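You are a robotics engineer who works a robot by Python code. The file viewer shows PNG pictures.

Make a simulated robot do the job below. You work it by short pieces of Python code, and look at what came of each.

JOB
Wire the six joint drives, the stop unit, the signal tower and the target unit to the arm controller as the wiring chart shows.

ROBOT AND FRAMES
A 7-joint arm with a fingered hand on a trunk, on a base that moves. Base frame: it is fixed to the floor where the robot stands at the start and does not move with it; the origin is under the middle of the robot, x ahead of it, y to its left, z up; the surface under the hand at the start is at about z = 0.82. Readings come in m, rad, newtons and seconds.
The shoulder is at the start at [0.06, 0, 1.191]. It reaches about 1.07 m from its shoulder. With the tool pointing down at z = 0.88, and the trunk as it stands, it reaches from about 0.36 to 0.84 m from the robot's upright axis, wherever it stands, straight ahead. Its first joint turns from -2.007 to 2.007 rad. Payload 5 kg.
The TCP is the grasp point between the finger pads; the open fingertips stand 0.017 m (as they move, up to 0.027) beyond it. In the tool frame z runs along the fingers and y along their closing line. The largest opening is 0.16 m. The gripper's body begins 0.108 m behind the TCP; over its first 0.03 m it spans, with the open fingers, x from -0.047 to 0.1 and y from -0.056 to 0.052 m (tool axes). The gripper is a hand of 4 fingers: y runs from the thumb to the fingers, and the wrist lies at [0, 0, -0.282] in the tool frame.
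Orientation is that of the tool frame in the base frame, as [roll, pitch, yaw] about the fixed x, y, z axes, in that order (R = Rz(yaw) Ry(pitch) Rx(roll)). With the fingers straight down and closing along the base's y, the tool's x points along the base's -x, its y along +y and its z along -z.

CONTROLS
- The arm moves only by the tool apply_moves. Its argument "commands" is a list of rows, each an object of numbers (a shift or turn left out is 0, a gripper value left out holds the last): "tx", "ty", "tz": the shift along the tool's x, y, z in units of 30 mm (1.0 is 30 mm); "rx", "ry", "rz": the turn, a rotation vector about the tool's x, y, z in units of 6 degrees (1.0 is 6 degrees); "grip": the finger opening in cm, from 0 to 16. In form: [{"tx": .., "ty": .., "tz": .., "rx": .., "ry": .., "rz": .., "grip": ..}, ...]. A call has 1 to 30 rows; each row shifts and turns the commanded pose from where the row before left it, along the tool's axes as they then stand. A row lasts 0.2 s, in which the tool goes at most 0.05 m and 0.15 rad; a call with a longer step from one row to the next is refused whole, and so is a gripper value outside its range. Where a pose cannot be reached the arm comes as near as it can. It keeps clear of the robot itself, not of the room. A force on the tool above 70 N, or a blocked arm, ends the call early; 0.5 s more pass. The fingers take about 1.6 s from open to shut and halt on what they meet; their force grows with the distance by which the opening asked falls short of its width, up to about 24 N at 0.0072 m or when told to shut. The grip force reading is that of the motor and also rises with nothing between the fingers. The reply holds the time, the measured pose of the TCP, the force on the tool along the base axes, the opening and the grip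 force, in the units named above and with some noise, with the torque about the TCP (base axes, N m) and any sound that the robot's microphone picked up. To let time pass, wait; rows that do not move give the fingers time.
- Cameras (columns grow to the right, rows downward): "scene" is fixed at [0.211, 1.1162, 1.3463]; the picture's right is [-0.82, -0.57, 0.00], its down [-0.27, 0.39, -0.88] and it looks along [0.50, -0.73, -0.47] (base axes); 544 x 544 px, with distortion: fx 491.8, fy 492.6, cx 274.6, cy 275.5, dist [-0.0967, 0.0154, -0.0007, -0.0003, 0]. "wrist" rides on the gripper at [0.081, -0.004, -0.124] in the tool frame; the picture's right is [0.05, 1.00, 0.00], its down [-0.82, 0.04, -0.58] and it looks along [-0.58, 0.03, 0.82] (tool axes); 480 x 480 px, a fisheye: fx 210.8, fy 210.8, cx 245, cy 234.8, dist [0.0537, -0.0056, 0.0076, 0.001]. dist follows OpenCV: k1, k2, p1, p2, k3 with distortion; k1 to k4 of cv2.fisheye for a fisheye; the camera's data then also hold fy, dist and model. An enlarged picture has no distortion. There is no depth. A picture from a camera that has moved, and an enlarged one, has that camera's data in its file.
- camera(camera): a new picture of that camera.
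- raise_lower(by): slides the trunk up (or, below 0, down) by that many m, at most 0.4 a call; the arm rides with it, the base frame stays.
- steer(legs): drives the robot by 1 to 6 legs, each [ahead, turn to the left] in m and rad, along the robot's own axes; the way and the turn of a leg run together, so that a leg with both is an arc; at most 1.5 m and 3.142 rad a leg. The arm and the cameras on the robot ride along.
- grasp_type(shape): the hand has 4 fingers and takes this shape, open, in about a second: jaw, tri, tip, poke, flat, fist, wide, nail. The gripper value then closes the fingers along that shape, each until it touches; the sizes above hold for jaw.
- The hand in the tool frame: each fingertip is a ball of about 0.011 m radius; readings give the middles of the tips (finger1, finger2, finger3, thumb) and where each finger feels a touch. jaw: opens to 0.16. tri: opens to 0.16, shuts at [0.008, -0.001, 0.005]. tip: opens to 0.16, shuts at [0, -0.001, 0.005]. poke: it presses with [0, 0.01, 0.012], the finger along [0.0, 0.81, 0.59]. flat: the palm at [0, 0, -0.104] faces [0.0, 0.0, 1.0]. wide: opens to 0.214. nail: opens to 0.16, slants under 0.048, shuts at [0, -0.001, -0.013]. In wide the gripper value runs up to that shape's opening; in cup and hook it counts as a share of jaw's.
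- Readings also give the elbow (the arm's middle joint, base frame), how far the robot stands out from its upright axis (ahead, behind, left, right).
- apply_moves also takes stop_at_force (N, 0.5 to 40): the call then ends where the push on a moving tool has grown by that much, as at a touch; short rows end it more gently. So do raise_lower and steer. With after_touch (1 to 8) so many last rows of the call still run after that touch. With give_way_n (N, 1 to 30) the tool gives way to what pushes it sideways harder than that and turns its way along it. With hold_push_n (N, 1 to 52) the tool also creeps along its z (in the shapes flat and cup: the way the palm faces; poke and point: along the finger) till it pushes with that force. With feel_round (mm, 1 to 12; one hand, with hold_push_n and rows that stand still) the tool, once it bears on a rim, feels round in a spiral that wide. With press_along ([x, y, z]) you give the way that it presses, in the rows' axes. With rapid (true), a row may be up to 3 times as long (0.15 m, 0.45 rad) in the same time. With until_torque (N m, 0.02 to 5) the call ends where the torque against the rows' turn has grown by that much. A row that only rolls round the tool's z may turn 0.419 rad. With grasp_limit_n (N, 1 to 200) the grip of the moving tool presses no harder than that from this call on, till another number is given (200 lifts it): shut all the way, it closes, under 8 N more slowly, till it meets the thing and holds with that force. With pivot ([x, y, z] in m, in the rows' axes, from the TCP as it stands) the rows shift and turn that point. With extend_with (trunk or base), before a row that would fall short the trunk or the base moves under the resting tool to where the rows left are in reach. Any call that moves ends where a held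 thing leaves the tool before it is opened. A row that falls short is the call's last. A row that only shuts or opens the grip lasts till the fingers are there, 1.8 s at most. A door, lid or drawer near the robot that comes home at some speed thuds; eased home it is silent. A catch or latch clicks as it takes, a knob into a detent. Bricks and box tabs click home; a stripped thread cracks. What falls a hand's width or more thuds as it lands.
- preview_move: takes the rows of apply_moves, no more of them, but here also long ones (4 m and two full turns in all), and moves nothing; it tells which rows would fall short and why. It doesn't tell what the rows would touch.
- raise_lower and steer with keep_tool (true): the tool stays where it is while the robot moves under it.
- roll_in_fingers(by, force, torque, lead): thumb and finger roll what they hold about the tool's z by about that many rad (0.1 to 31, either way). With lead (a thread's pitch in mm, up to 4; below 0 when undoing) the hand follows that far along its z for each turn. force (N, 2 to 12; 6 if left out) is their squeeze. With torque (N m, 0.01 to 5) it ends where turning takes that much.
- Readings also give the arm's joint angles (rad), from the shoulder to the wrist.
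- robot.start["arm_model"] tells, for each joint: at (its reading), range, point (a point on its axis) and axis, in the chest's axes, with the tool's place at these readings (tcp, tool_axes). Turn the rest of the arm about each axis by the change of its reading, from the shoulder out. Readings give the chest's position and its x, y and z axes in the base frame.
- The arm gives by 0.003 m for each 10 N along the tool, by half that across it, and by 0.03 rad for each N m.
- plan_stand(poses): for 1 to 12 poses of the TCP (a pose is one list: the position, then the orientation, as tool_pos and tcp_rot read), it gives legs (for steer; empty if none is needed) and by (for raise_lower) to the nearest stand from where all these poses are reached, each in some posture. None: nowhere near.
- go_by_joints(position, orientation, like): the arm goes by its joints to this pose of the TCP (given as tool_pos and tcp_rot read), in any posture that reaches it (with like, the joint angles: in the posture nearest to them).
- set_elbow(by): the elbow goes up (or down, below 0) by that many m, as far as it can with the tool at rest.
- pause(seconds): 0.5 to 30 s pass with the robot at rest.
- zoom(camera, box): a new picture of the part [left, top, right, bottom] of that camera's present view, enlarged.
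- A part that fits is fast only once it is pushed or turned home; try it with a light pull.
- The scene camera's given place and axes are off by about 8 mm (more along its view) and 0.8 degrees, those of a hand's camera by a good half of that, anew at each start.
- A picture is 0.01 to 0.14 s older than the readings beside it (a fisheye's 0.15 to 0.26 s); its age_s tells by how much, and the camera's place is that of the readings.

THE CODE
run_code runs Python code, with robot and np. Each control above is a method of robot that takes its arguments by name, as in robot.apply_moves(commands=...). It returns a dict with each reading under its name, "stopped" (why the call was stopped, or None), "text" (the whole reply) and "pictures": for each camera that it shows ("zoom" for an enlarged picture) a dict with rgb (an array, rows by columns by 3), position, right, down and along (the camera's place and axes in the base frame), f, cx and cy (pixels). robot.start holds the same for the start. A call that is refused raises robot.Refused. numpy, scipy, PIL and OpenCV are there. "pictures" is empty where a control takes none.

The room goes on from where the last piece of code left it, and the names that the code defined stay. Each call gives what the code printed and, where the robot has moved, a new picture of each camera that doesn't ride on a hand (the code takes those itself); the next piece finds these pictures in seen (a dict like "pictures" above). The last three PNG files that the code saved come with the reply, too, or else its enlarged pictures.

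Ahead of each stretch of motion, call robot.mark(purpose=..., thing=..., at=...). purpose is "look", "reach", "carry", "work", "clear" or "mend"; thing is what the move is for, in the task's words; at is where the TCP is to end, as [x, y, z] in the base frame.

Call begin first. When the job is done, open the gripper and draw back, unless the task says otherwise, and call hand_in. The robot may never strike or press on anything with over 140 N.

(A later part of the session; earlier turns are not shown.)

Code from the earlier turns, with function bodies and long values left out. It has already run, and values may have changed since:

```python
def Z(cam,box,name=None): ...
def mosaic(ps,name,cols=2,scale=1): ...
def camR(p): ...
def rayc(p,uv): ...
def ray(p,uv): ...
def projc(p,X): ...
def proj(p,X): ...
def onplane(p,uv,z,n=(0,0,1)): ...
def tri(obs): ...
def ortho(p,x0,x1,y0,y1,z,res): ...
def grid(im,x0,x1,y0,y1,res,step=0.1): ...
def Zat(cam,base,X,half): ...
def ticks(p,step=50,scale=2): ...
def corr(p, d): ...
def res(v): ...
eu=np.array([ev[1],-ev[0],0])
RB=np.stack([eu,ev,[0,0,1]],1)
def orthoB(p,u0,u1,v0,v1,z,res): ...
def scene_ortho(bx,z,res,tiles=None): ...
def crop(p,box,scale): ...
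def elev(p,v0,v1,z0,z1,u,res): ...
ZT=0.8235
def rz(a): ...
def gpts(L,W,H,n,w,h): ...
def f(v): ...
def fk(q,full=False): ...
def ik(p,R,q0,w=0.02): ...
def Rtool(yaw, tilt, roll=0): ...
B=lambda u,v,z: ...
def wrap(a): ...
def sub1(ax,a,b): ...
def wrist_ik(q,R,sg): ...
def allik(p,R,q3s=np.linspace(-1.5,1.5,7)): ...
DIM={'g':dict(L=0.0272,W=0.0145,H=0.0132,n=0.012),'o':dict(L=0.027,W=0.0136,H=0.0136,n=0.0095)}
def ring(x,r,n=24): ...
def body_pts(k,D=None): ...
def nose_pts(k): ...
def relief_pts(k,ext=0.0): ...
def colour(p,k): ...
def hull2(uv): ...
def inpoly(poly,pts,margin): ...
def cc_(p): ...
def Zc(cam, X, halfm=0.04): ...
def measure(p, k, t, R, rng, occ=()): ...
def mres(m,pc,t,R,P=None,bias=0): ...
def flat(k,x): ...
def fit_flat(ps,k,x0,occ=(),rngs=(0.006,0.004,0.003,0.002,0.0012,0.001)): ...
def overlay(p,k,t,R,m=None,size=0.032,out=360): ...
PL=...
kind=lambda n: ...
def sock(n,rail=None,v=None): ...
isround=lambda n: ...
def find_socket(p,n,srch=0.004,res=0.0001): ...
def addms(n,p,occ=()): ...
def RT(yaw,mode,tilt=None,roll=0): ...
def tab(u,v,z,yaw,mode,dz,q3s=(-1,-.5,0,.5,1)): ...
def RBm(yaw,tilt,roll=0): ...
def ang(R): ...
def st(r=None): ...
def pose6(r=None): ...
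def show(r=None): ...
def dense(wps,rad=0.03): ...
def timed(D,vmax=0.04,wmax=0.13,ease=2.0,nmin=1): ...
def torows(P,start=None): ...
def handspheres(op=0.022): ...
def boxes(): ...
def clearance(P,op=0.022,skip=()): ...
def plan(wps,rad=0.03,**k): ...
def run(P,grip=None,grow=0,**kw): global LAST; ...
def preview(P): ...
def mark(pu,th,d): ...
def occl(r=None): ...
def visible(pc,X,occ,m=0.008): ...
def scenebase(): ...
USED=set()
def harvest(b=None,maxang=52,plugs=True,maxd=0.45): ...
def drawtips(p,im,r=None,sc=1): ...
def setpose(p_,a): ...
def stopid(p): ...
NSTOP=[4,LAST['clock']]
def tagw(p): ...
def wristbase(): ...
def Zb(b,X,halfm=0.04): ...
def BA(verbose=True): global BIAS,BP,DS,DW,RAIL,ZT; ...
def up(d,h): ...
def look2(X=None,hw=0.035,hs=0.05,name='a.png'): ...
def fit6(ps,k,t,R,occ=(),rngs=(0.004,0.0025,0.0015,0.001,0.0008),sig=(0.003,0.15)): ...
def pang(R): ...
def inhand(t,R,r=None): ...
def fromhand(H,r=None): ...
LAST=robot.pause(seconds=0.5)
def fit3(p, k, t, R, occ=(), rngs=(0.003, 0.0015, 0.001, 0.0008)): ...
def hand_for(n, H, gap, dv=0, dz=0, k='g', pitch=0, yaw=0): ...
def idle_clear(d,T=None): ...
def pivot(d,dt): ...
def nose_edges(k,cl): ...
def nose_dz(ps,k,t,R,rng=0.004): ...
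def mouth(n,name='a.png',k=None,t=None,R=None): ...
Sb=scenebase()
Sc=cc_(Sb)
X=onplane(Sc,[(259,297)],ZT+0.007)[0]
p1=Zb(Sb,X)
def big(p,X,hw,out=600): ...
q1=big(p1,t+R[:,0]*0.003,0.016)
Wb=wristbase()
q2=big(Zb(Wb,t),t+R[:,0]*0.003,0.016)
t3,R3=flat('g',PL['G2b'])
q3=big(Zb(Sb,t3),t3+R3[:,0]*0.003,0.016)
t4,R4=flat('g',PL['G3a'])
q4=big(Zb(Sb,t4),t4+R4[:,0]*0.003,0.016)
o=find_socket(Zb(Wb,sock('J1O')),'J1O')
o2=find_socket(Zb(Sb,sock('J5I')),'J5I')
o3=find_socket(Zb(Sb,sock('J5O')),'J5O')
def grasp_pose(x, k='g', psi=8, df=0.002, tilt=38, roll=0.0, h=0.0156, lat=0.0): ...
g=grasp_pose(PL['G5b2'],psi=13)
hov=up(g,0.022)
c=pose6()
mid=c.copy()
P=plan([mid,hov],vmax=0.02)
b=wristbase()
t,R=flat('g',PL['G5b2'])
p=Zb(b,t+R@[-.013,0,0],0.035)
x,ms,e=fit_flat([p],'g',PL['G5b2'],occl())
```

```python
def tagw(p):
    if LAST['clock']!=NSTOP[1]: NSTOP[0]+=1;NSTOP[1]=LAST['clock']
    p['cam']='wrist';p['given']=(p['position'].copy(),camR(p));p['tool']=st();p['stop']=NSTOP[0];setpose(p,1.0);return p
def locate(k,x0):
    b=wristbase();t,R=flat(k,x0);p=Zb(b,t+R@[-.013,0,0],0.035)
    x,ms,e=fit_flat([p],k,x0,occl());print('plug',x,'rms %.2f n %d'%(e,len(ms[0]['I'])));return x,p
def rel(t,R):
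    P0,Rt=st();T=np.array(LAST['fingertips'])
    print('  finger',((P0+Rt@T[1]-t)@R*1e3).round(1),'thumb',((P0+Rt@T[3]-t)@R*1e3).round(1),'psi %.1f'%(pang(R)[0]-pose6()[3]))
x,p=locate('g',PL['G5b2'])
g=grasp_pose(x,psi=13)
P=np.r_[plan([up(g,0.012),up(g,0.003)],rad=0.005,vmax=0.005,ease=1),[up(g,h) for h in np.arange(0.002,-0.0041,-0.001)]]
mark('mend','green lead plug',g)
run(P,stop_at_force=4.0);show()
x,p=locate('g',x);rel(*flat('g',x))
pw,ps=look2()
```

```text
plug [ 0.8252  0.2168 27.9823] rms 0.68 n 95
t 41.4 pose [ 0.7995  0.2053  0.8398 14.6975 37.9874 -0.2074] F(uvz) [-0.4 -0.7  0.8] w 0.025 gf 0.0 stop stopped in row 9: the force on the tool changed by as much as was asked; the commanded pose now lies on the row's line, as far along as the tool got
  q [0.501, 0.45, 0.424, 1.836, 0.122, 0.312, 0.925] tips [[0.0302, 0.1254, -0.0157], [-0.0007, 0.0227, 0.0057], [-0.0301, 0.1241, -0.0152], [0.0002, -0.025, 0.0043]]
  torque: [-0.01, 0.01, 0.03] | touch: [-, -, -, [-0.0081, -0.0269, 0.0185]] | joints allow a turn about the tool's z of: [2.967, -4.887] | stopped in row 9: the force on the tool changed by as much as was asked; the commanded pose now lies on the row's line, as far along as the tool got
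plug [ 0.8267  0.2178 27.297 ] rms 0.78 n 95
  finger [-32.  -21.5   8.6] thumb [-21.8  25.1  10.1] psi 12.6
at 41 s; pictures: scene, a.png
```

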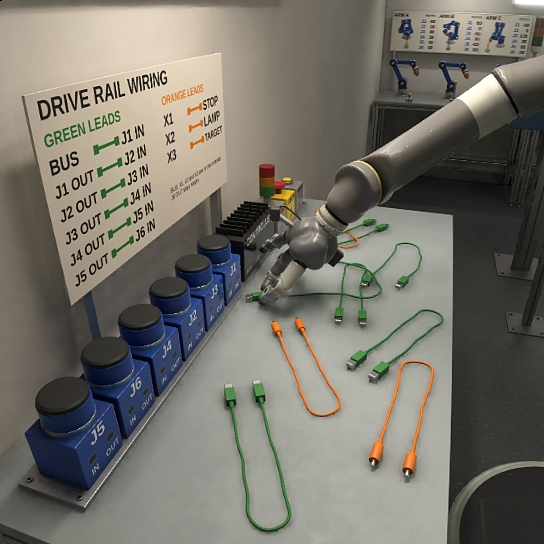

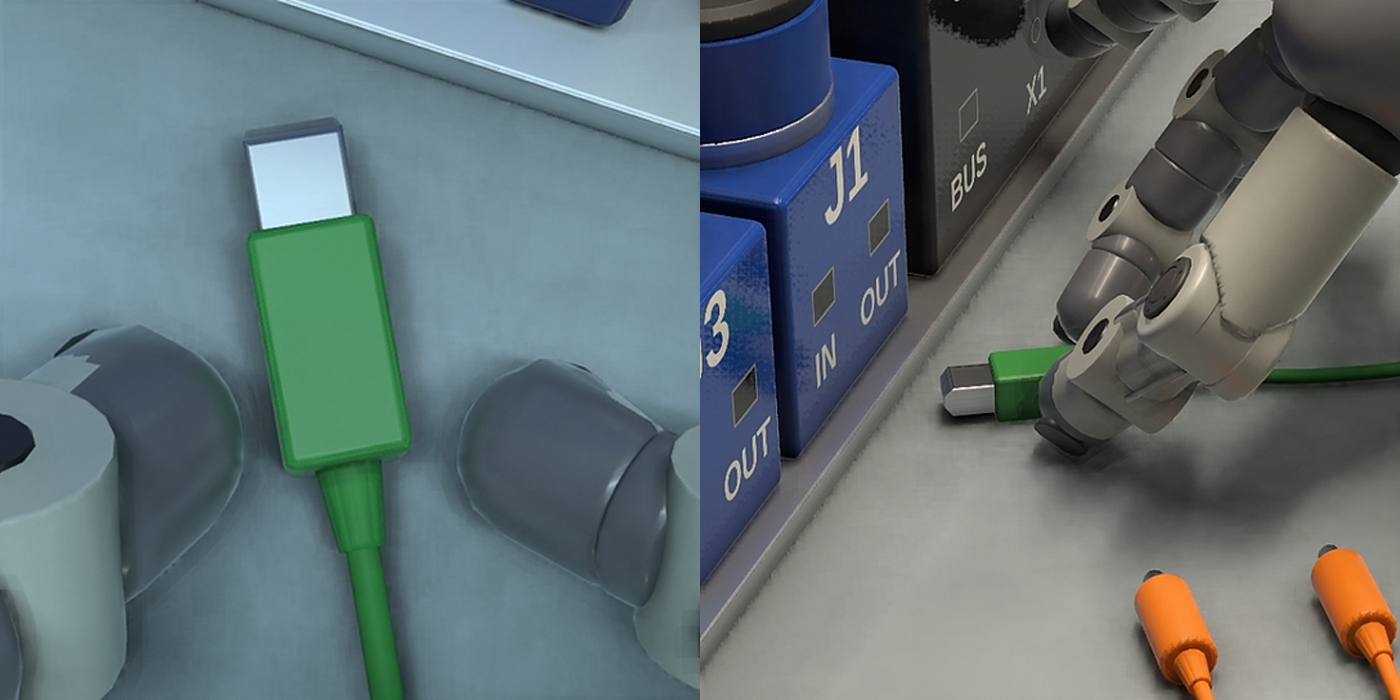

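```python
c=pose6();d=c.copy();a=np.radians(x[2]);d[:2]+=0.0007*np.array([np.cos(a),np.sin(a)])+0.0005*np.array([-np.sin(a),np.cos(a)]);d[2]-=0.003;d[5]=0.3
mark('mend','green lead plug',d)
LAST=robot.apply_moves(commands=torows([d])+[{'grip':0}]);show()
x,p=locate('g',x);t,R=flat('g',x);rel(t,R);H0=inhand(t,R)
pw,ps=look2()
```

```text
t 43.0 pose [ 0.7993  0.2039  0.8396 14.6312 38.159  -0.0718] F(uvz) [-1.4 -1.2  3.8] w 0.0121 gf 23.7 stop None
  q [0.497, 0.452, 0.419, 1.833, 0.122, 0.314, 0.927] tips [[0.03, 0.112, -0.0046], [0.0004, 0.0121, 0.0041], [-0.0303, 0.1194, -0.01], [-0.0001, -0.0184, 0.0034]]
  torque: [-0.31, -0.09, -0.08] | touch: [-, [-0.0005, 0.0054, 0.0046], [-0.0358, 0.1188, -0.0026], [-0.0006, -0.0114, 0.0068]] | joints allow a turn about the tool's z of: [2.967, -4.887]
plug [ 0.8248  0.2147 20.032 ] rms 0.90 n 57
  finger [-26.  -13.8  10.3] thumb [-23.9  16.7  10.5] psi 5.4
at 43 s; pictures: scene, a.png
```

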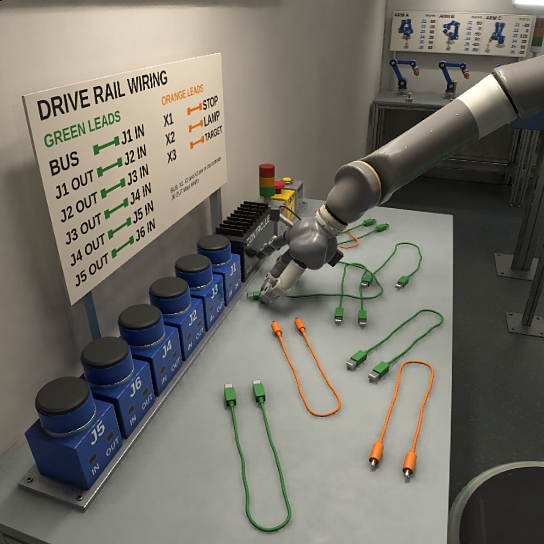

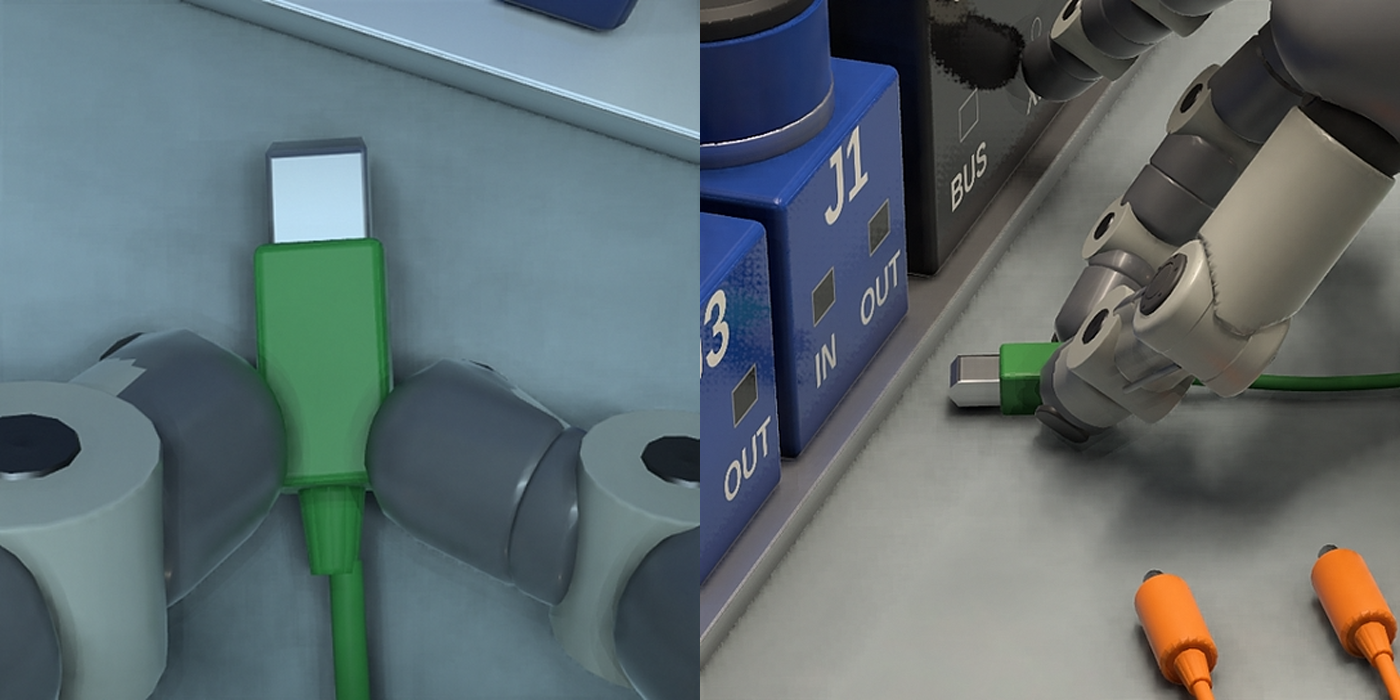

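```python
DIM['g']['n']=0.0124
def nose_pts(k):
    n=DIM[k]['n']
    if k=='o': return np.r_[ring(0,0.00275),ring(n-0.0015,0.00275),ring(n,0.0015)]
    return np.array([[x,y,s*z] for x,z in ((0,.004),(n-.0022,.004),(n,.0018)) for y in(-.0059,.0059) for s in(-1,1)])
def assess(n,k,H,name='a.png',use_dz=True):
    # plug pose against the socket from both cameras; returns the new in-hand pose and the socket's offset
    wb=wristbase();sb=scenebase();t,R=fromhand(H)
    pw=Zb(wb,t+R[:,0]*0.002,0.036);t,R,m=fit3(pw,k,t,R,occl())
    o=find_socket(Zb(wb,sock(n),0.02),n)
    ps=Zb(sb,t);dz,sc,each=nose_dz(ps,k,t,R)
    print('front',((RB.T@(t-sock(n)))*1e3).round(1),'ang',pang(R).round(1),'n',len(m['I']),'| socket',o and np.round([o['q'],o['dv']*1e3,o['dz']*1e3],2),'| scene dz %.1f'%(dz*1e3),sc.round(0),(each*1e3).round(1));rel(t,R)
    mosaic([overlay(pw,k,t,R,m,size=0.036,out=600),overlay(ps,k,t+[0,0,dz],R,size=0.036,out=600)],name)
    return t,R,dz,o
c=pose6();d=hand_for('J1O',H0,0.023)
P=plan([up(c,0.03)-[0.004,0,0,0,0,0],d-[0.01,0,0,0,0,0],d],vmax=0.012);print(len(P),clearance(P,0.01))
mark('carry','green lead plug',d)
run(P);show()
t,R,dz,o=assess('J1O','g',H0)
```

```text
8 {'table': 0.0062, 'ctl': 0.0035, 'fins': 0.0135}
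t 45.1 pose [ 0.8081  0.2094  0.8765 -5.2176 37.8153  0.1174] F(uvz) [-0.5  0.1 -0.2] w 0.0097 gf 11.0 stop None
  q [-0.024, 0.374, -0.073, 1.798, -0.195, 0.367, 1.667] tips [[0.0303, 0.0931, 0.0059], [-0.0003, 0.0137, 0.006], [-0.0301, 0.0932, 0.0053], [0.0, -0.0188, 0.0037]]
  torque: [-0.02, 0.0, -0.01] | touch: [-, [-0.0013, 0.0063, 0.0061], -, [-0.0011, -0.0108, 0.0069]] | joints allow a turn about the tool's z of: [2.618, -5.411]
front [-22.9   1.   -2.4] ang [ 1.  -0.3  0.2] n 61 | socket [0.97 1.   2.4 ] | scene dz -0.0 [58. 85. 33.] [-0.9 -0.2 -0.3]
  finger [-25.8 -14.7   8.3] thumb [-23.5  17.7  10.3] psi 6.2
at 45 s; pictures: scene, a.png
```

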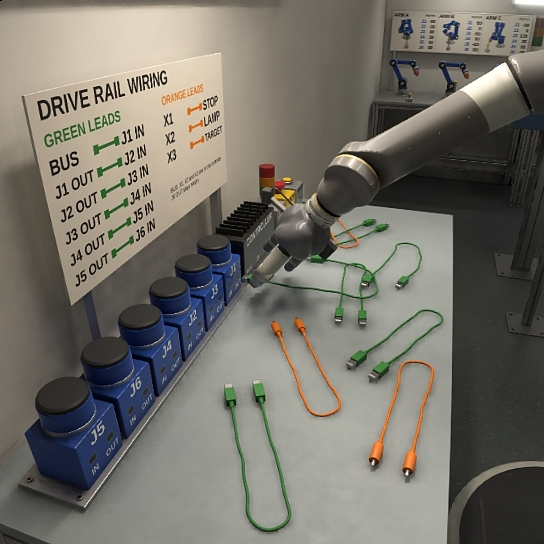

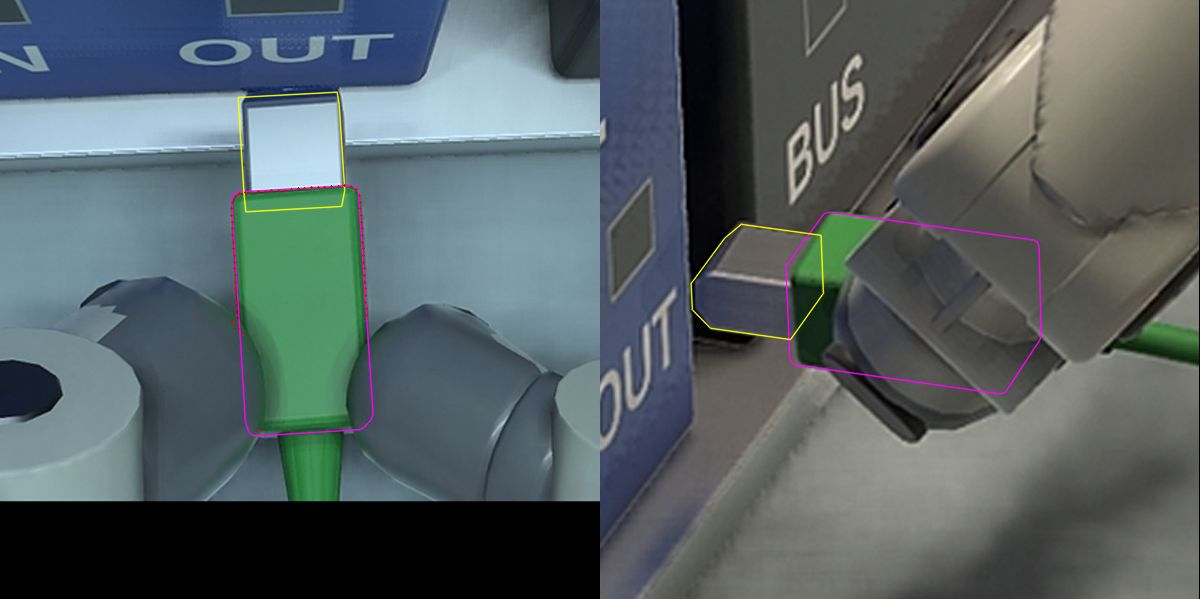

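```python
def assess(n,k,H,name='a.png',rng=0.004):
    # returns: plug pose in the arm's readings (t,R) and the socket's place in the same readings
    wb=wristbase();sb=scenebase();t,R=fromhand(H)
    pw=Zb(wb,t-R[:,0]*0.006,0.036);t,R,m=fit3(pw,k,t,R,occl())
    pso=Zb(wb,sock(n),0.02);o=find_socket(pso,n);S=sock(n).copy()
    if o and o['q']>0.85:
        dr=RB.T@ray(cc_(pso),o['uv'])[0];S=S+RB@[o['dz']*dr[0]/-dr[2],o['dv']+o['dz']*dr[1]/-dr[2],0]
    ts=t-S+sock(n)
    ps=Zb(sb,t);dz,sc,each=nose_dz(ps,k,ts,R,rng)
    print('front',((RB.T@(t-S))*1e3).round(1),'ang',pang(R).round(1),'n',len(m['I']),'| socket',o and np.round([o['q'],o['dv']*1e3,o['dz']*1e3],2),'| scene dz %.1f'%(dz*1e3),sc.round(0),(each*1e3).round(1));rel(t,R)
    mosaic([overlay(pw,k,t,R,m,size=0.036,out=600),overlay(ps,k,ts+[0,0,dz],R,size=0.036,out=600)],name)
    return t,R,dz,RB.T@(S-sock(n))
t,R,dz,ds=assess('J1O','g',H0)
H=inhand(t+[0,0,dz],R)
hf=lambda gap:hand_for('J1O',H,gap-ds[0],dv=ds[1])
P=np.r_[plan([hf(0.018),hf(0.0145)],vmax=0.004,rad=0.003,ease=1),[hf(g) for g in np.arange(0.0135,0.0029,-0.001)]]
mark('carry','green lead plug',P[-1])
run(P,stop_at_force=6.0);show()
pw2,ps2=mouth('J1O','b.png');t,R,dz,_=assess('J1O','g',H)
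```

```text
front [-23.8   0.1  -2.4] ang [ 0.9 -0.3  0.2] n 61 | socket [0.97 1.   2.4 ] | scene dz -0.5 [60. 50. 33.] [-1.4 -0.7 -0.9]
  finger [-25.9 -14.8   8.3] thumb [-23.6  17.6  10.3] psi 6.1
t 48.3 pose [ 0.8219  0.209   0.8786 -6.3062 37.8153  0.1174] F(uvz) [-2.9  0.2 -0.1] w 0.011 gf 24.4 stop stopped in row 13: the force on the tool changed by as much as was asked; the commanded pose now lies on the row's line, as far along as the tool got
  q [-0.045, 0.403, -0.094, 1.744, -0.206, 0.396, 1.682] tips [[0.0299, 0.0953, 0.0042], [-0.0003, 0.0137, 0.006], [-0.0299, 0.0947, 0.0043], [-0.0004, -0.0176, 0.0036]]
  torque: [-0.04, 0.01, 0.03] | touch: [-, [-0.0014, 0.0059, 0.006], -, [-0.0012, -0.0093, 0.0052]] | joints allow a turn about the tool's z of: [2.443, -5.236] | stopped in row 13: the force on the tool changed by as much as was asked; the commanded pose now lies on the row's line, as far along as the tool got
front [-9.6  0.1 -0.7] ang [ 0.4 -0.3  0.2] n 56 | socket [ 0.65 -0.5  -3.8 ] | scene dz 0.2 [92. 20. 10.] [-0.   0.7  1.3]
  finger [-25.5 -14.5   8.8] thumb [-23.3  16.8  10.6] psi 6.7
at 48 s; pictures: scene, b.png, a.png
```

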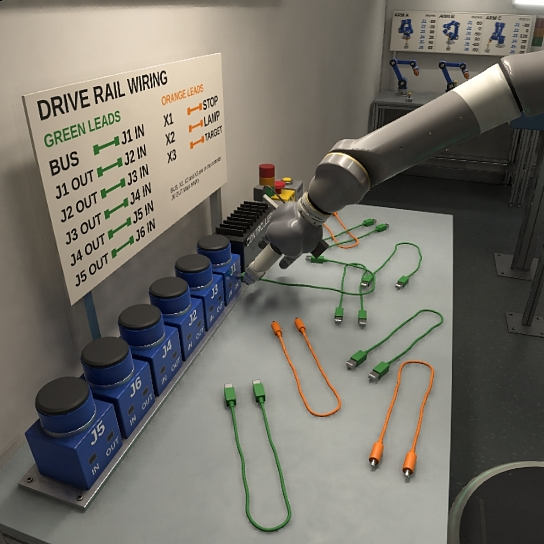

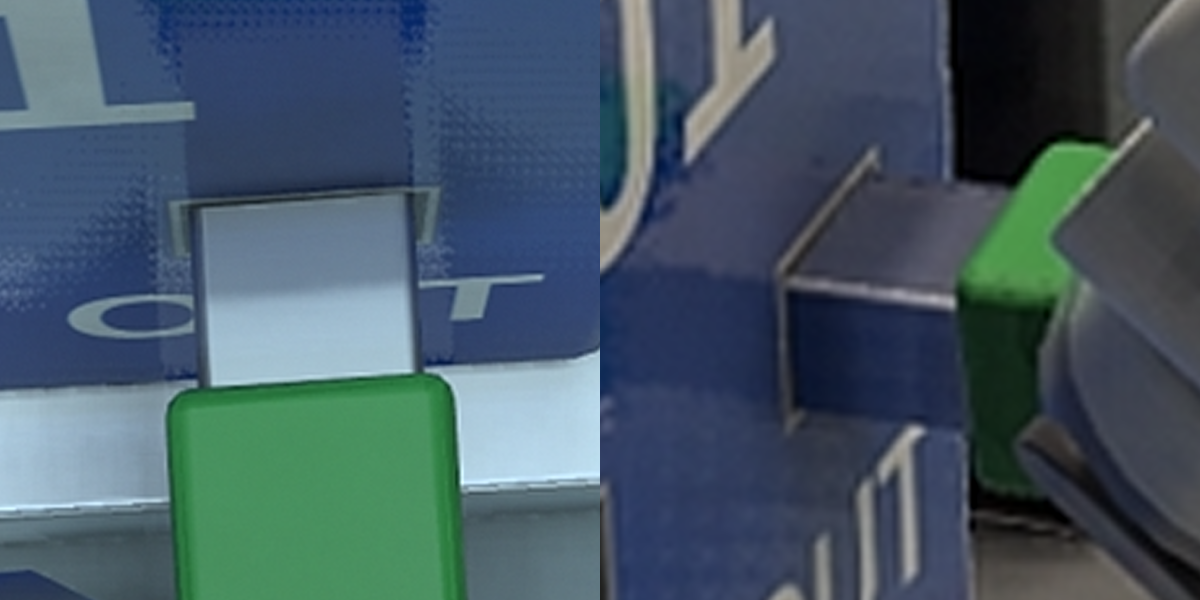

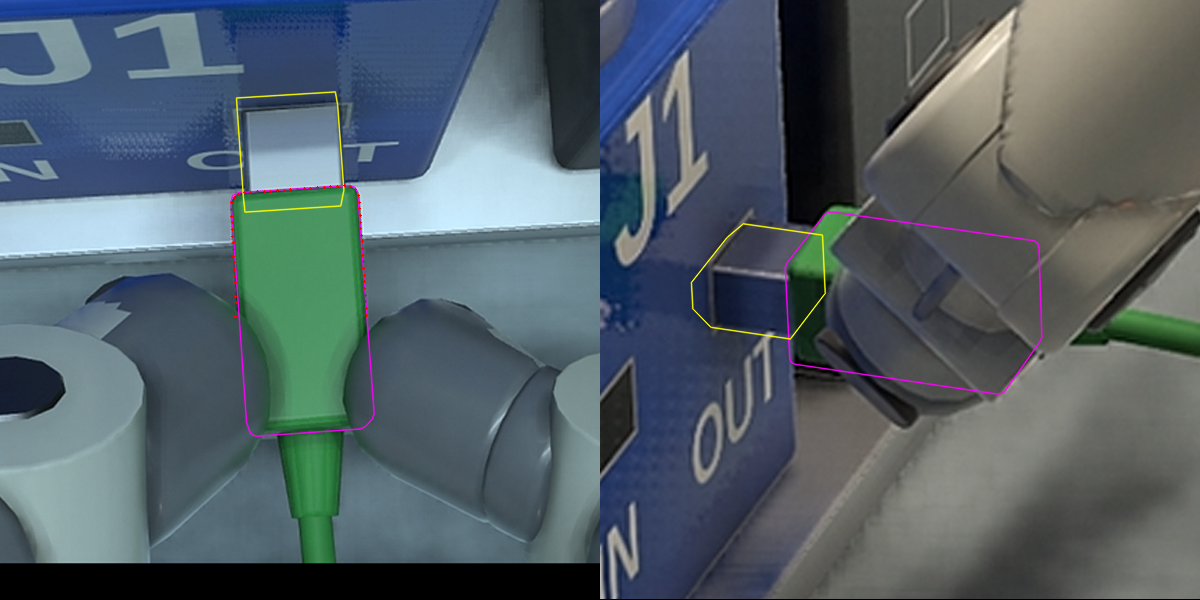

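```python
def shiftrow(duvz):
    t=st()[1].T@(RB@np.array(duvz,float))/0.03;return dict(tx=float(t[0]),ty=float(t[1]),tz=float(t[2]))
def meanF(r=None):
    r=r or LAST;return RB.T@np.array(r.get('mean force',r['contact_force']))
Hs=inhand(t,R);mark('work','green lead plug into J1 OUT',pose6()+[0.01,0,0,0,0,0])
ims=[]
for i in range(6):
    LAST=robot.apply_moves(commands=[shiftrow([0.0015,0,0])])
    wb=wristbase();tt,RR=fromhand(Hs);pw=Zb(wb,tt-RR[:,0]*0.006,0.036);t2,R2,m=fit3(pw,'g',tt,RR,occl())
    slip=(t2-tt)@RR;gap=-(RB.T@(t2-sock('J1O')))[0]
    print(i,pose6()[:3],'F',meanF().round(1),'tq',LAST['torque'],'gf',LAST['grip_force'],'w',LAST['gripper_width'],'slip',(slip*1e3).round(1),'gap %.1f'%(gap*1e3),LAST['stopped'],[l for l in LAST['text'].split('\n') if 'sound' in l or 'click' in l])
    ims.append(big(Zb(scenebase(),sock('J1O')),sock('J1O')-eu*0.015,0.028,400)['rgb'])
    if slip[0]<-0.0015 or gap<0.0075 or LAST['stopped']: break
mosaic(ims,'a.png',cols=3);pw,ps=look2(name='b.png',hs=0.035)
```

```text
0 [0.8221 0.2091 0.8782] F [-6.2 -0.2  1.2] tq [0.02, 0.01, 0.02] gf 24.1 w 0.011 slip [-0. -0.  0.] gap 9.4 None []
1 [0.8224 0.2092 0.8786] F [-8.6  0.6 -0.1] tq [0.04, 0.08, -0.05] gf 23.8 w 0.0111 slip [-0.1 -0.1  0. ] gap 9.2 None []
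2 [0.8224 0.2093 0.8787] F [-8.8  0.1  1.3] tq [0.03, 0.09, 0.0] gf 23.9 w 0.0112 slip [-0.6 -0.2  0. ] gap 9.7 None []
3 [0.825  0.2101 0.8797] F [-9.1  0.   0.7] tq [0.08, 0.07, -0.01] gf 24.1 w 0.0111 slip [-0.8 -0.5  0. ] gap 7.3 None []
at 51 s; pictures: scene, a.png, b.png
```

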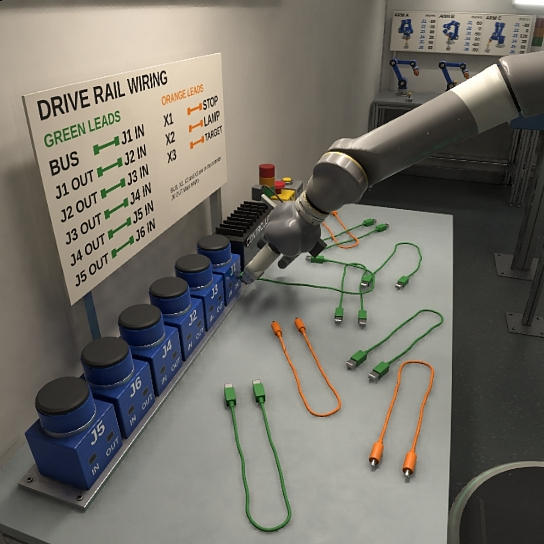

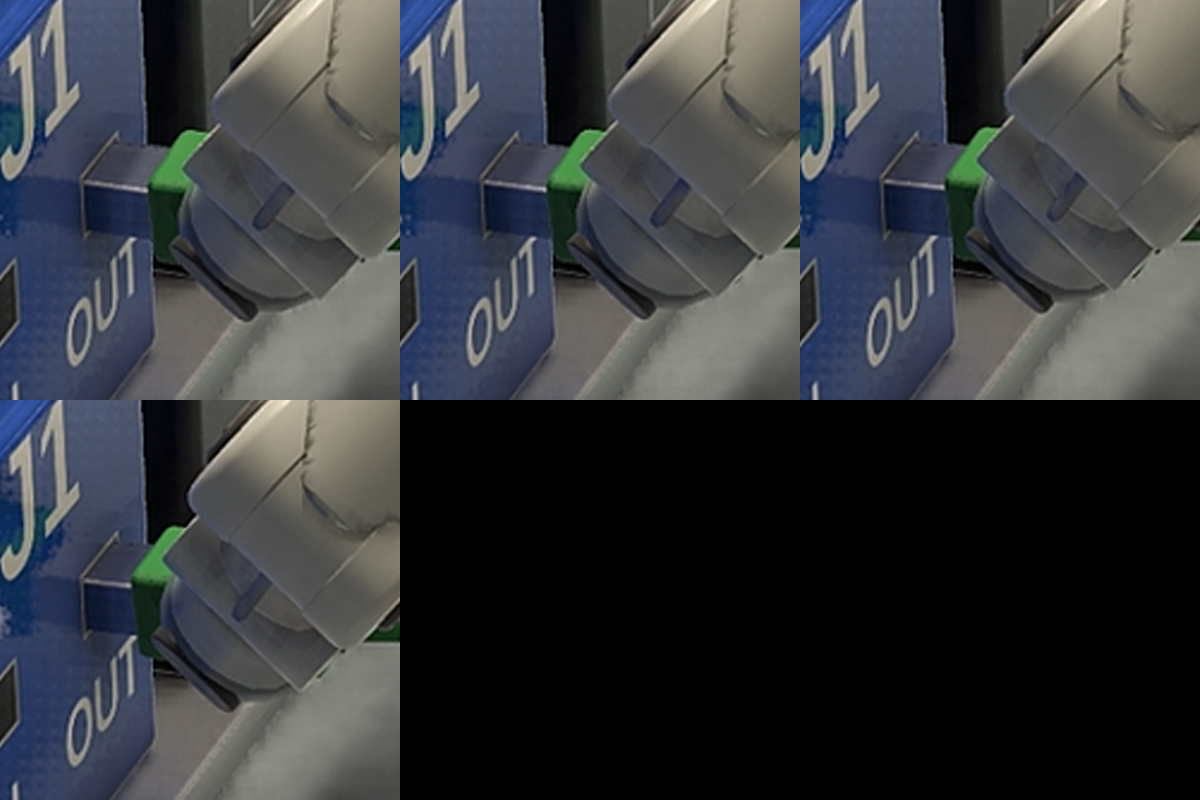

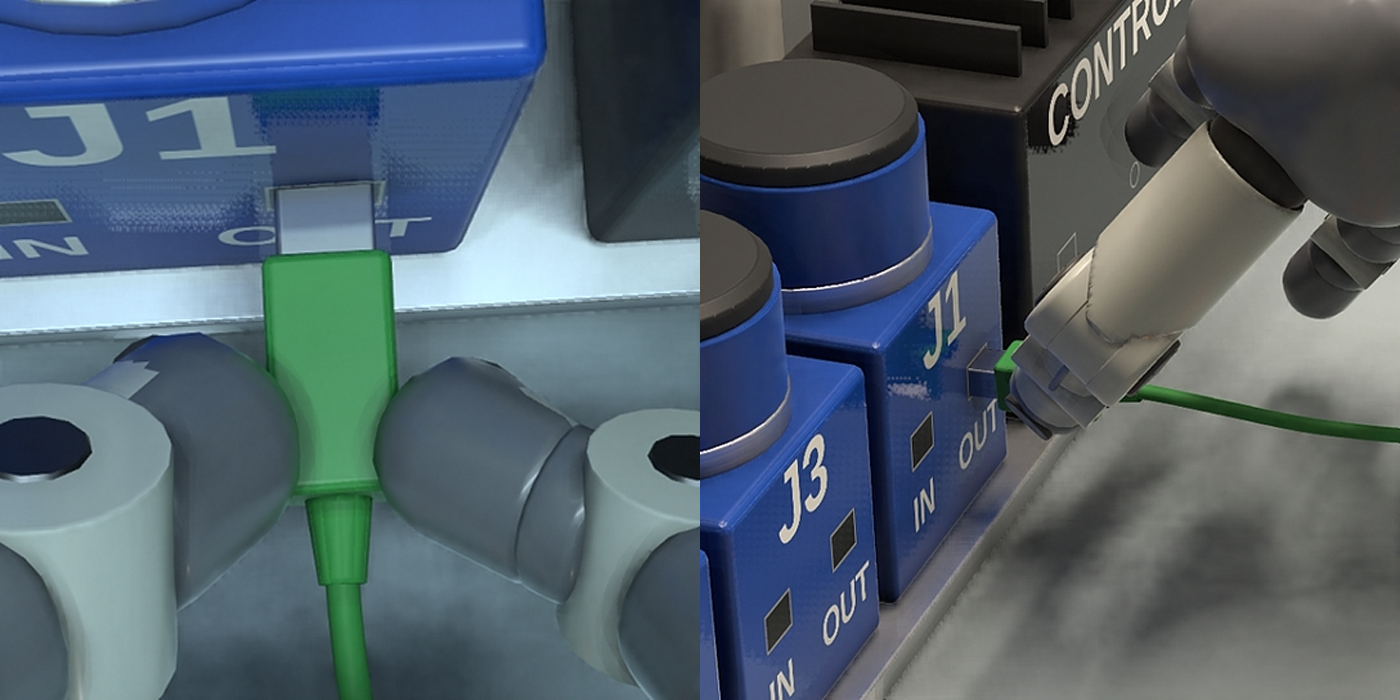

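```python
print(idle_clear(pose6()+[0.008,0,0,0,0,0]))
def probe(n,k,Hs):
    wb=wristbase();tt,RR=fromhand(Hs);pw=Zb(wb,tt-RR[:,0]*0.006,0.036);t2,R2,m=fit3(pw,k,tt,RR,occl())
    slip=(t2-tt)@RR;gap=-(RB.T@(t2-sock(n)))[0]
    known=('clock','tool_pos','tcp_rot','contact_force','gripper_width','grip_force','shape','fingertips','joint','elbow','trunk travel','robot x','stands out','chest')
    print(pose6()[:3],'F',meanF().round(1),'gf',LAST['grip_force'],'w',LAST['gripper_width'],'slip',(slip*1e3).round(1),'gap %.1f'%(gap*1e3),[l for l in LAST['text'].split('\n') if not l.startswith(known)])
    return slip,gap
ims=[]
for i in range(6):
    LAST=robot.apply_moves(commands=[shiftrow([0.002,0,-0.0007 if i<3 else 0])])
    slip,gap=probe('J1O','g',Hs)
    ims.append(big(Zb(scenebase(),sock('J1O')),sock('J1O')-eu*0.015,0.028,400)['rgb'])
    if slip[0]<-0.003 or gap<0.0003 or LAST['stopped'] or meanF()[0]<-17: break
mosaic(ims,'a.png',cols=3);pw,ps=look2(name='b.png',hs=0.035)
```

```text
(np.float64(-0.0010549331351368159), array([0.8487, 0.1124, 0.8942]))
[0.8269 0.2085 0.8797] F [-10.5   0.2   0.8] gf 23.7 w 0.0111 slip [-0.6 -0.5  0. ] gap 5.2 ['torque: [0.07, 0.07, 0.03]', 'touch: [-, [-0.0013, 0.0067, 0.0051], -, [-0.0016, -0.0091, 0.0061]]']
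[0.8264 0.2101 0.8791] F [-14.3   0.4   1.9] gf 23.9 w 0.0111 slip [-0.6 -0.3  0. ] gap 5.8 ['torque: [0.05, 0.04, 0.0]', 'touch: [-, [-0.0005, 0.0062, 0.0052], -, [-0.0009, -0.0081, 0.0057]]']
[0.8281 0.2107 0.8772] F [-14.7  -1.2   2.4] gf 24.7 w 0.0116 slip [-0.7 -0.3  0. ] gap 4.0 ['torque: [0.03, 0.07, -0.03]', 'touch: [-, [-0.0009, 0.0062, 0.0065], -, [-0.0003, -0.0089, 0.0058]]']
[0.8327 0.2102 0.8788] F [-14.9   0.2   2.3] gf 24.1 w 0.0119 slip [-0.8 -0.8  0. ] gap -0.3 ['torque: [0.03, 0.04, -0.03]', 'touch: [-, [-0.001, 0.0065, 0.0051], -, [-0.0009, -0.009, 0.0051]]']
at 53 s; pictures: scene, a.png, b.png
```

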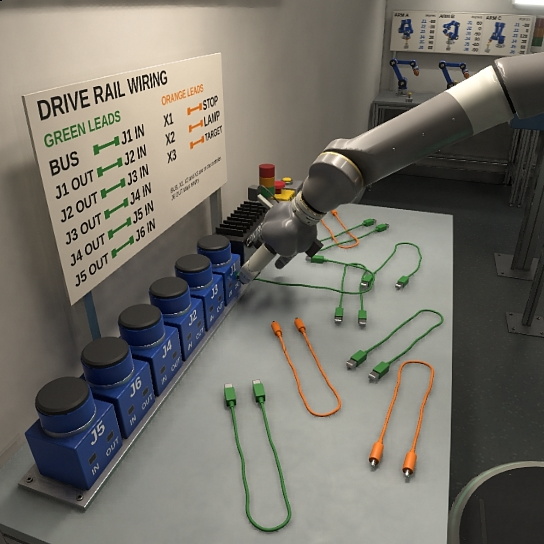

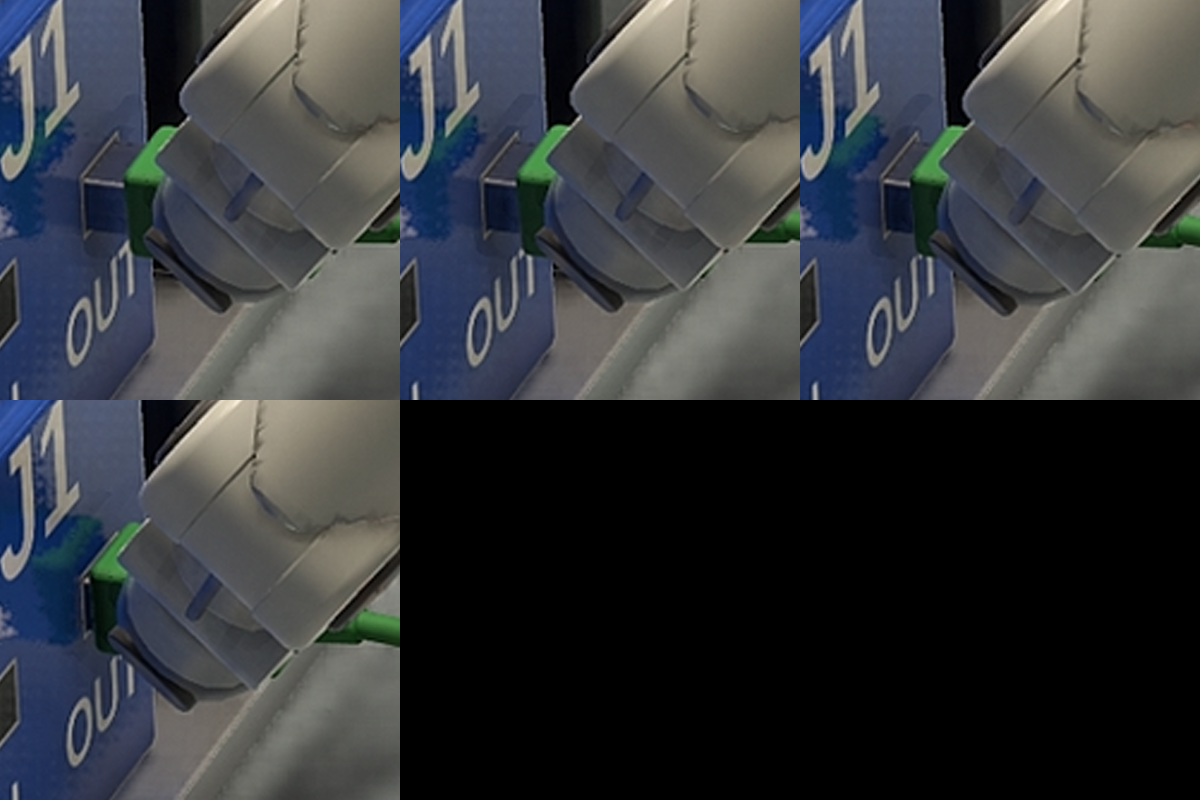

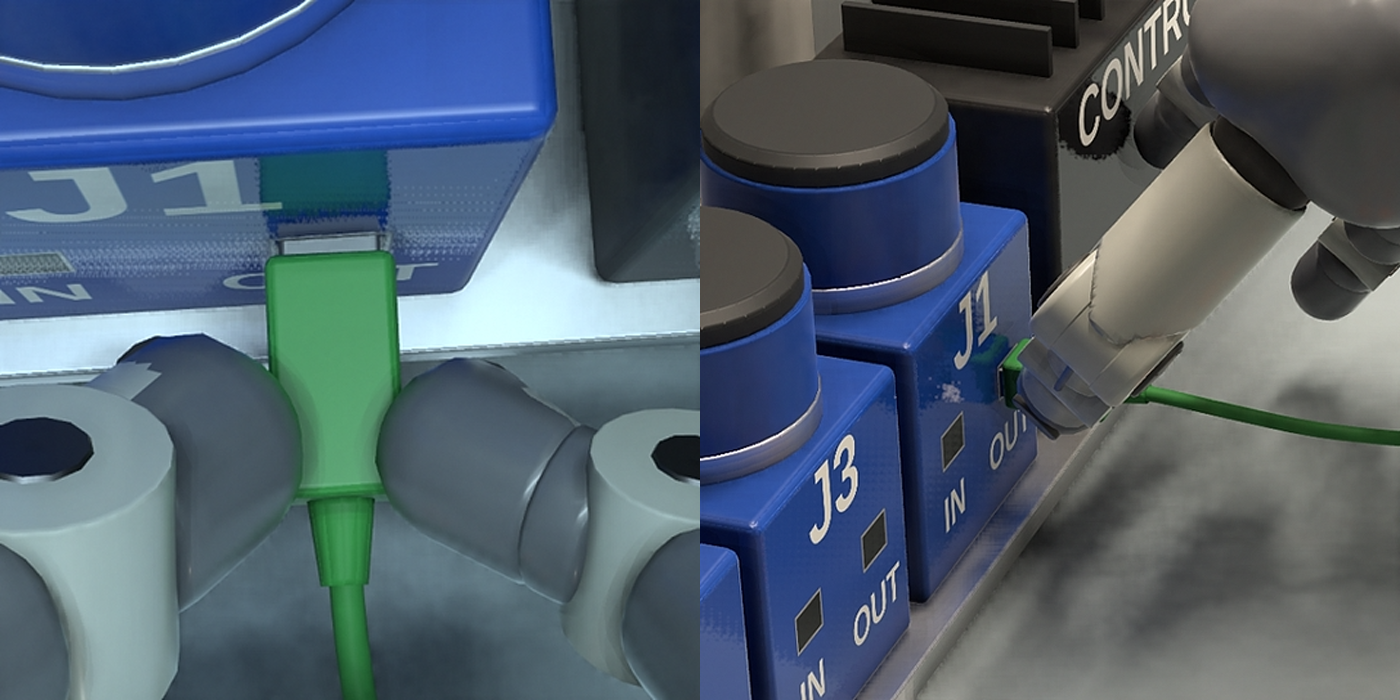

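```python
ims=[]
for i in range(2):
    LAST=robot.apply_moves(commands=[shiftrow([0.002,0,0])])
    slip,gap=probe('J1O','g',Hs)
    ims.append(big(Zb(scenebase(),sock('J1O')),sock('J1O')-eu*0.005,0.016,500)['rgb']);ims.append(big(Zb(wristbase(),sock('J1O'),0.02),sock('J1O')-eu*0.005,0.016,500)['rgb'])
    if slip[0]<-0.003 or LAST['stopped'] or meanF()[0]<-18: break
mosaic(ims,'a.png',cols=2)
```

```text
[0.8334 0.2096 0.8773] F [-16.6  -1.1   1.9] gf 24.3 w 0.0119 slip [-0.7 -0.5  0. ] gap -1.2 ['torque: [0.0, 0.08, -0.02]', 'touch: [[0.0378, 0.0937, 0.0113], [-0.0007, 0.006, 0.0055], -, [-0.0013, -0.009, 0.0056]]', 'heard: snap']
[0.8337 0.2096 0.8773] F [-20.1  -0.5   2.1] gf 23.8 w 0.0117 slip [-1.  -0.5  0. ] gap -1.1 ['torque: [-0.01, 0.06, -0.03]', 'touch: [[0.038, 0.0942, 0.0106], [-0.0002, 0.0066, 0.0054], -, [-0.0003, -0.0089, 0.0054]]']
at 54 s; pictures: scene, a.png
```

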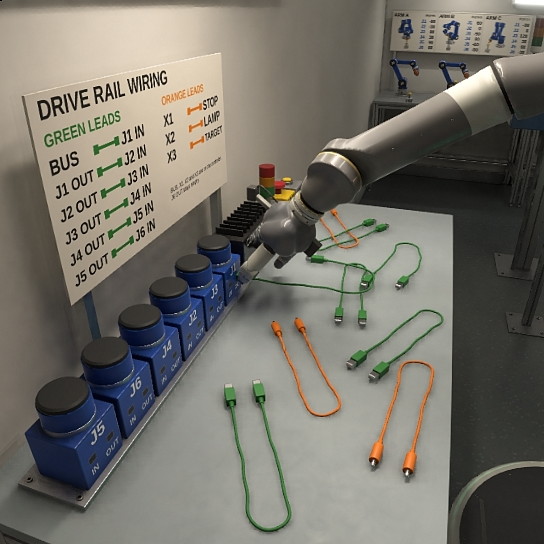

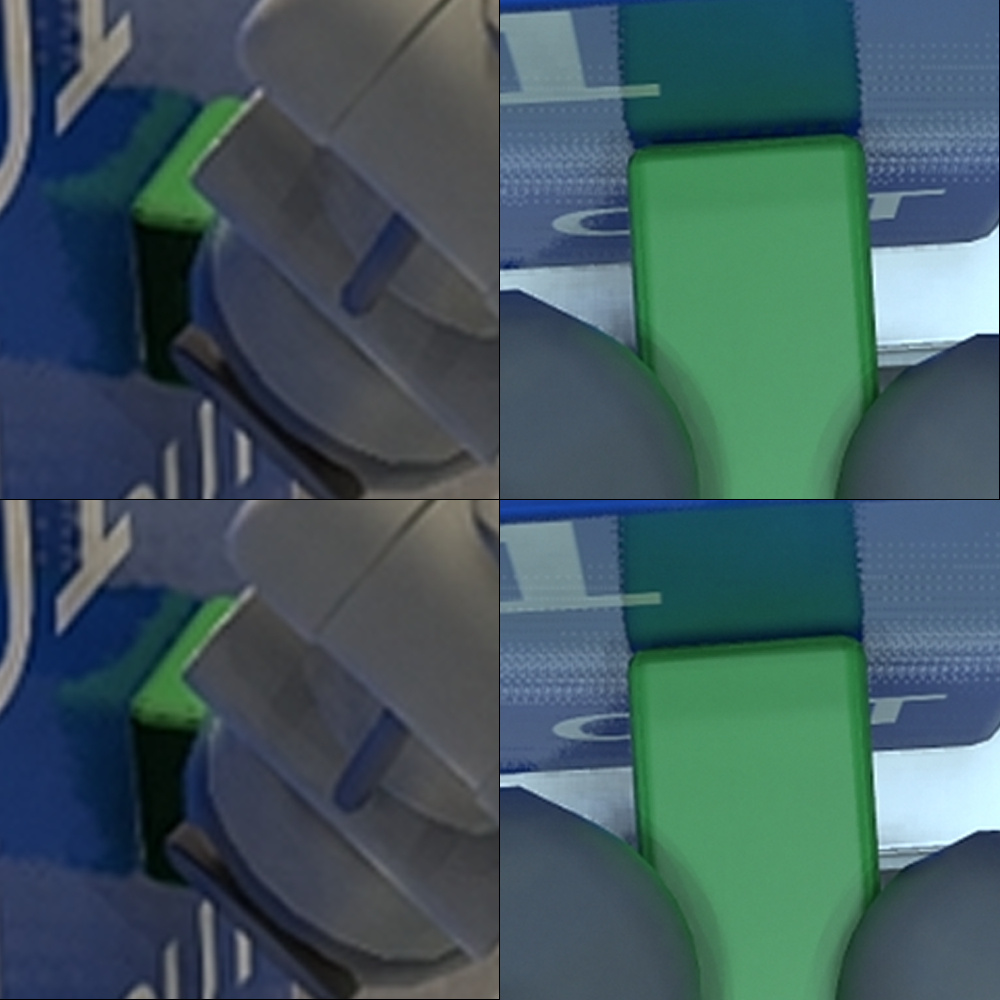

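```python
mark('work','green lead plug, light pull',pose6())
LAST=robot.apply_moves(commands=[shiftrow([-0.004,0,0.0005]),shiftrow([-0.004,0,0.0005]),shiftrow([-0.003,0,0])]);probe('J1O','g',Hs)
im1=big(Zb(wristbase(),sock('J1O'),0.02),sock('J1O')-eu*0.005,0.016,500)['rgb']
mosaic([im1],'a.png',cols=1)
for n in('G1a','G1b'):
    g=grasp_pose(PL[n],psi=6,df=-0.002);hov=up(g,0.025);c=pose6()
    P=plan([c+[-0.01,0,0.025,0,0,0],c+[-0.05,0.05,0.035,-10,0,0],hov]);print(n,len(P),clearance(P),preview(P))
```

```text
[0.8314 0.2099 0.8783] F [ 5.2 -0.5  1.6] gf 23.0 w 0.0107 slip [ 0.5 -0.3  0. ] gap -0.5 ['torque: [0.06, -0.03, 0.0]', 'touch: [-, [-0.0004, 0.0061, 0.0065], -, [-0.0006, -0.0091, 0.0061]]']
G1a 11 {'drives': 0.0139, 'cyl': 0.0189} every row is in reach
fingertips at the last pose, as now bent (base frame): [[0.52, 0.621, 0.877], [0.567, 0.69, 0.858], [0.49, 0.657, 0.84], [0.59, 0.711, 0.86]]
G1b 12 {'drives': 0.0134, 'cyl': 0.0184, 'ctl': 0.0198} every row is in reach
fingertips at the last pose, as now bent (base frame): [[0.489, 0.59, 0.877], [0.536, 0.658, 0.857], [0.459, 0.627, 0.84], [0.56, 0.68, 0.86]]
at 55 s; pictures: scene, a.png
```

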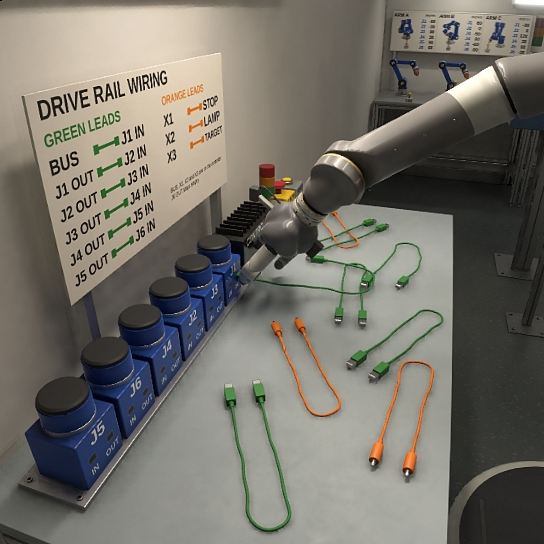

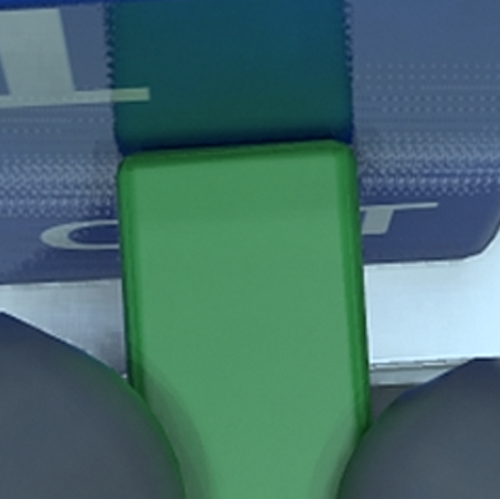

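```python
USED.add('J1O')
def cmdpose():
    p,R=st();F=np.array(LAST['contact_force'])
    return (p-0.0004*F if np.linalg.norm(F)>2 else p),R
def run(P,grip=None,grow=0,pre=(),post=(),**kw):
    global LAST
    rows=torows(P,cmdpose())
    if grip is not None: rows[min(grow,len(rows)-1)]['grip']=grip
    rows=list(pre)+rows+list(post)
    for i in range(0,len(rows),30):
        LAST=robot.apply_moves(commands=rows[i:i+30],**kw)
        if LAST['stopped']: break
    return LAST
g=grasp_pose(PL['G1a'],psi=6,df=-0.002);hov=up(g,0.025);c=pose6()
mark('clear','green lead plug',up(c,0.03))
LAST=robot.apply_moves(commands=[{'grip':2.2}]);c=pose6()
mark('reach','green lead plug',hov)
P=plan([c+[-0.006,0,0.028,0,0,0],c+[-0.05,0.05,0.035,-10,0,0],up(hov,0.02),hov],rad=0.02);print(len(P),clearance(P))
run(P);show()
x,p=locate('g',PL['G1a']);print(PL['G1a'])
pw,ps=look2()
Z('scene',[240,200,440,400],'b.png');
```

```text
12 {'drives': 0.0118, 'cyl': 0.0168, 'ctl': 0.0181}
t 59.5 pose [  0.7517   0.5066   0.8624 -67.1078  38.0445  -0.117 ] F(uvz) [0.  0.5 0.6] w 0.0203 gf 0.1 stop None
  q [-0.857, 0.997, -0.576, 0.871, -0.726, 1.758, 2.763] tips [[0.0301, 0.1247, -0.0153], [-0.0001, 0.0218, 0.0058], [-0.0297, 0.1239, -0.0149], [0.0001, -0.0227, 0.0045]]
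  torque: [-0.04, 0.0, -0.02] | joints allow a turn about the tool's z of: [1.222, -5.934]
plug [  0.7656   0.4834 -60.6477] rms 0.68 n 93
[  0.7661   0.4827 -61.0175]
at 59 s; pictures: scene, a.png, b.png
```

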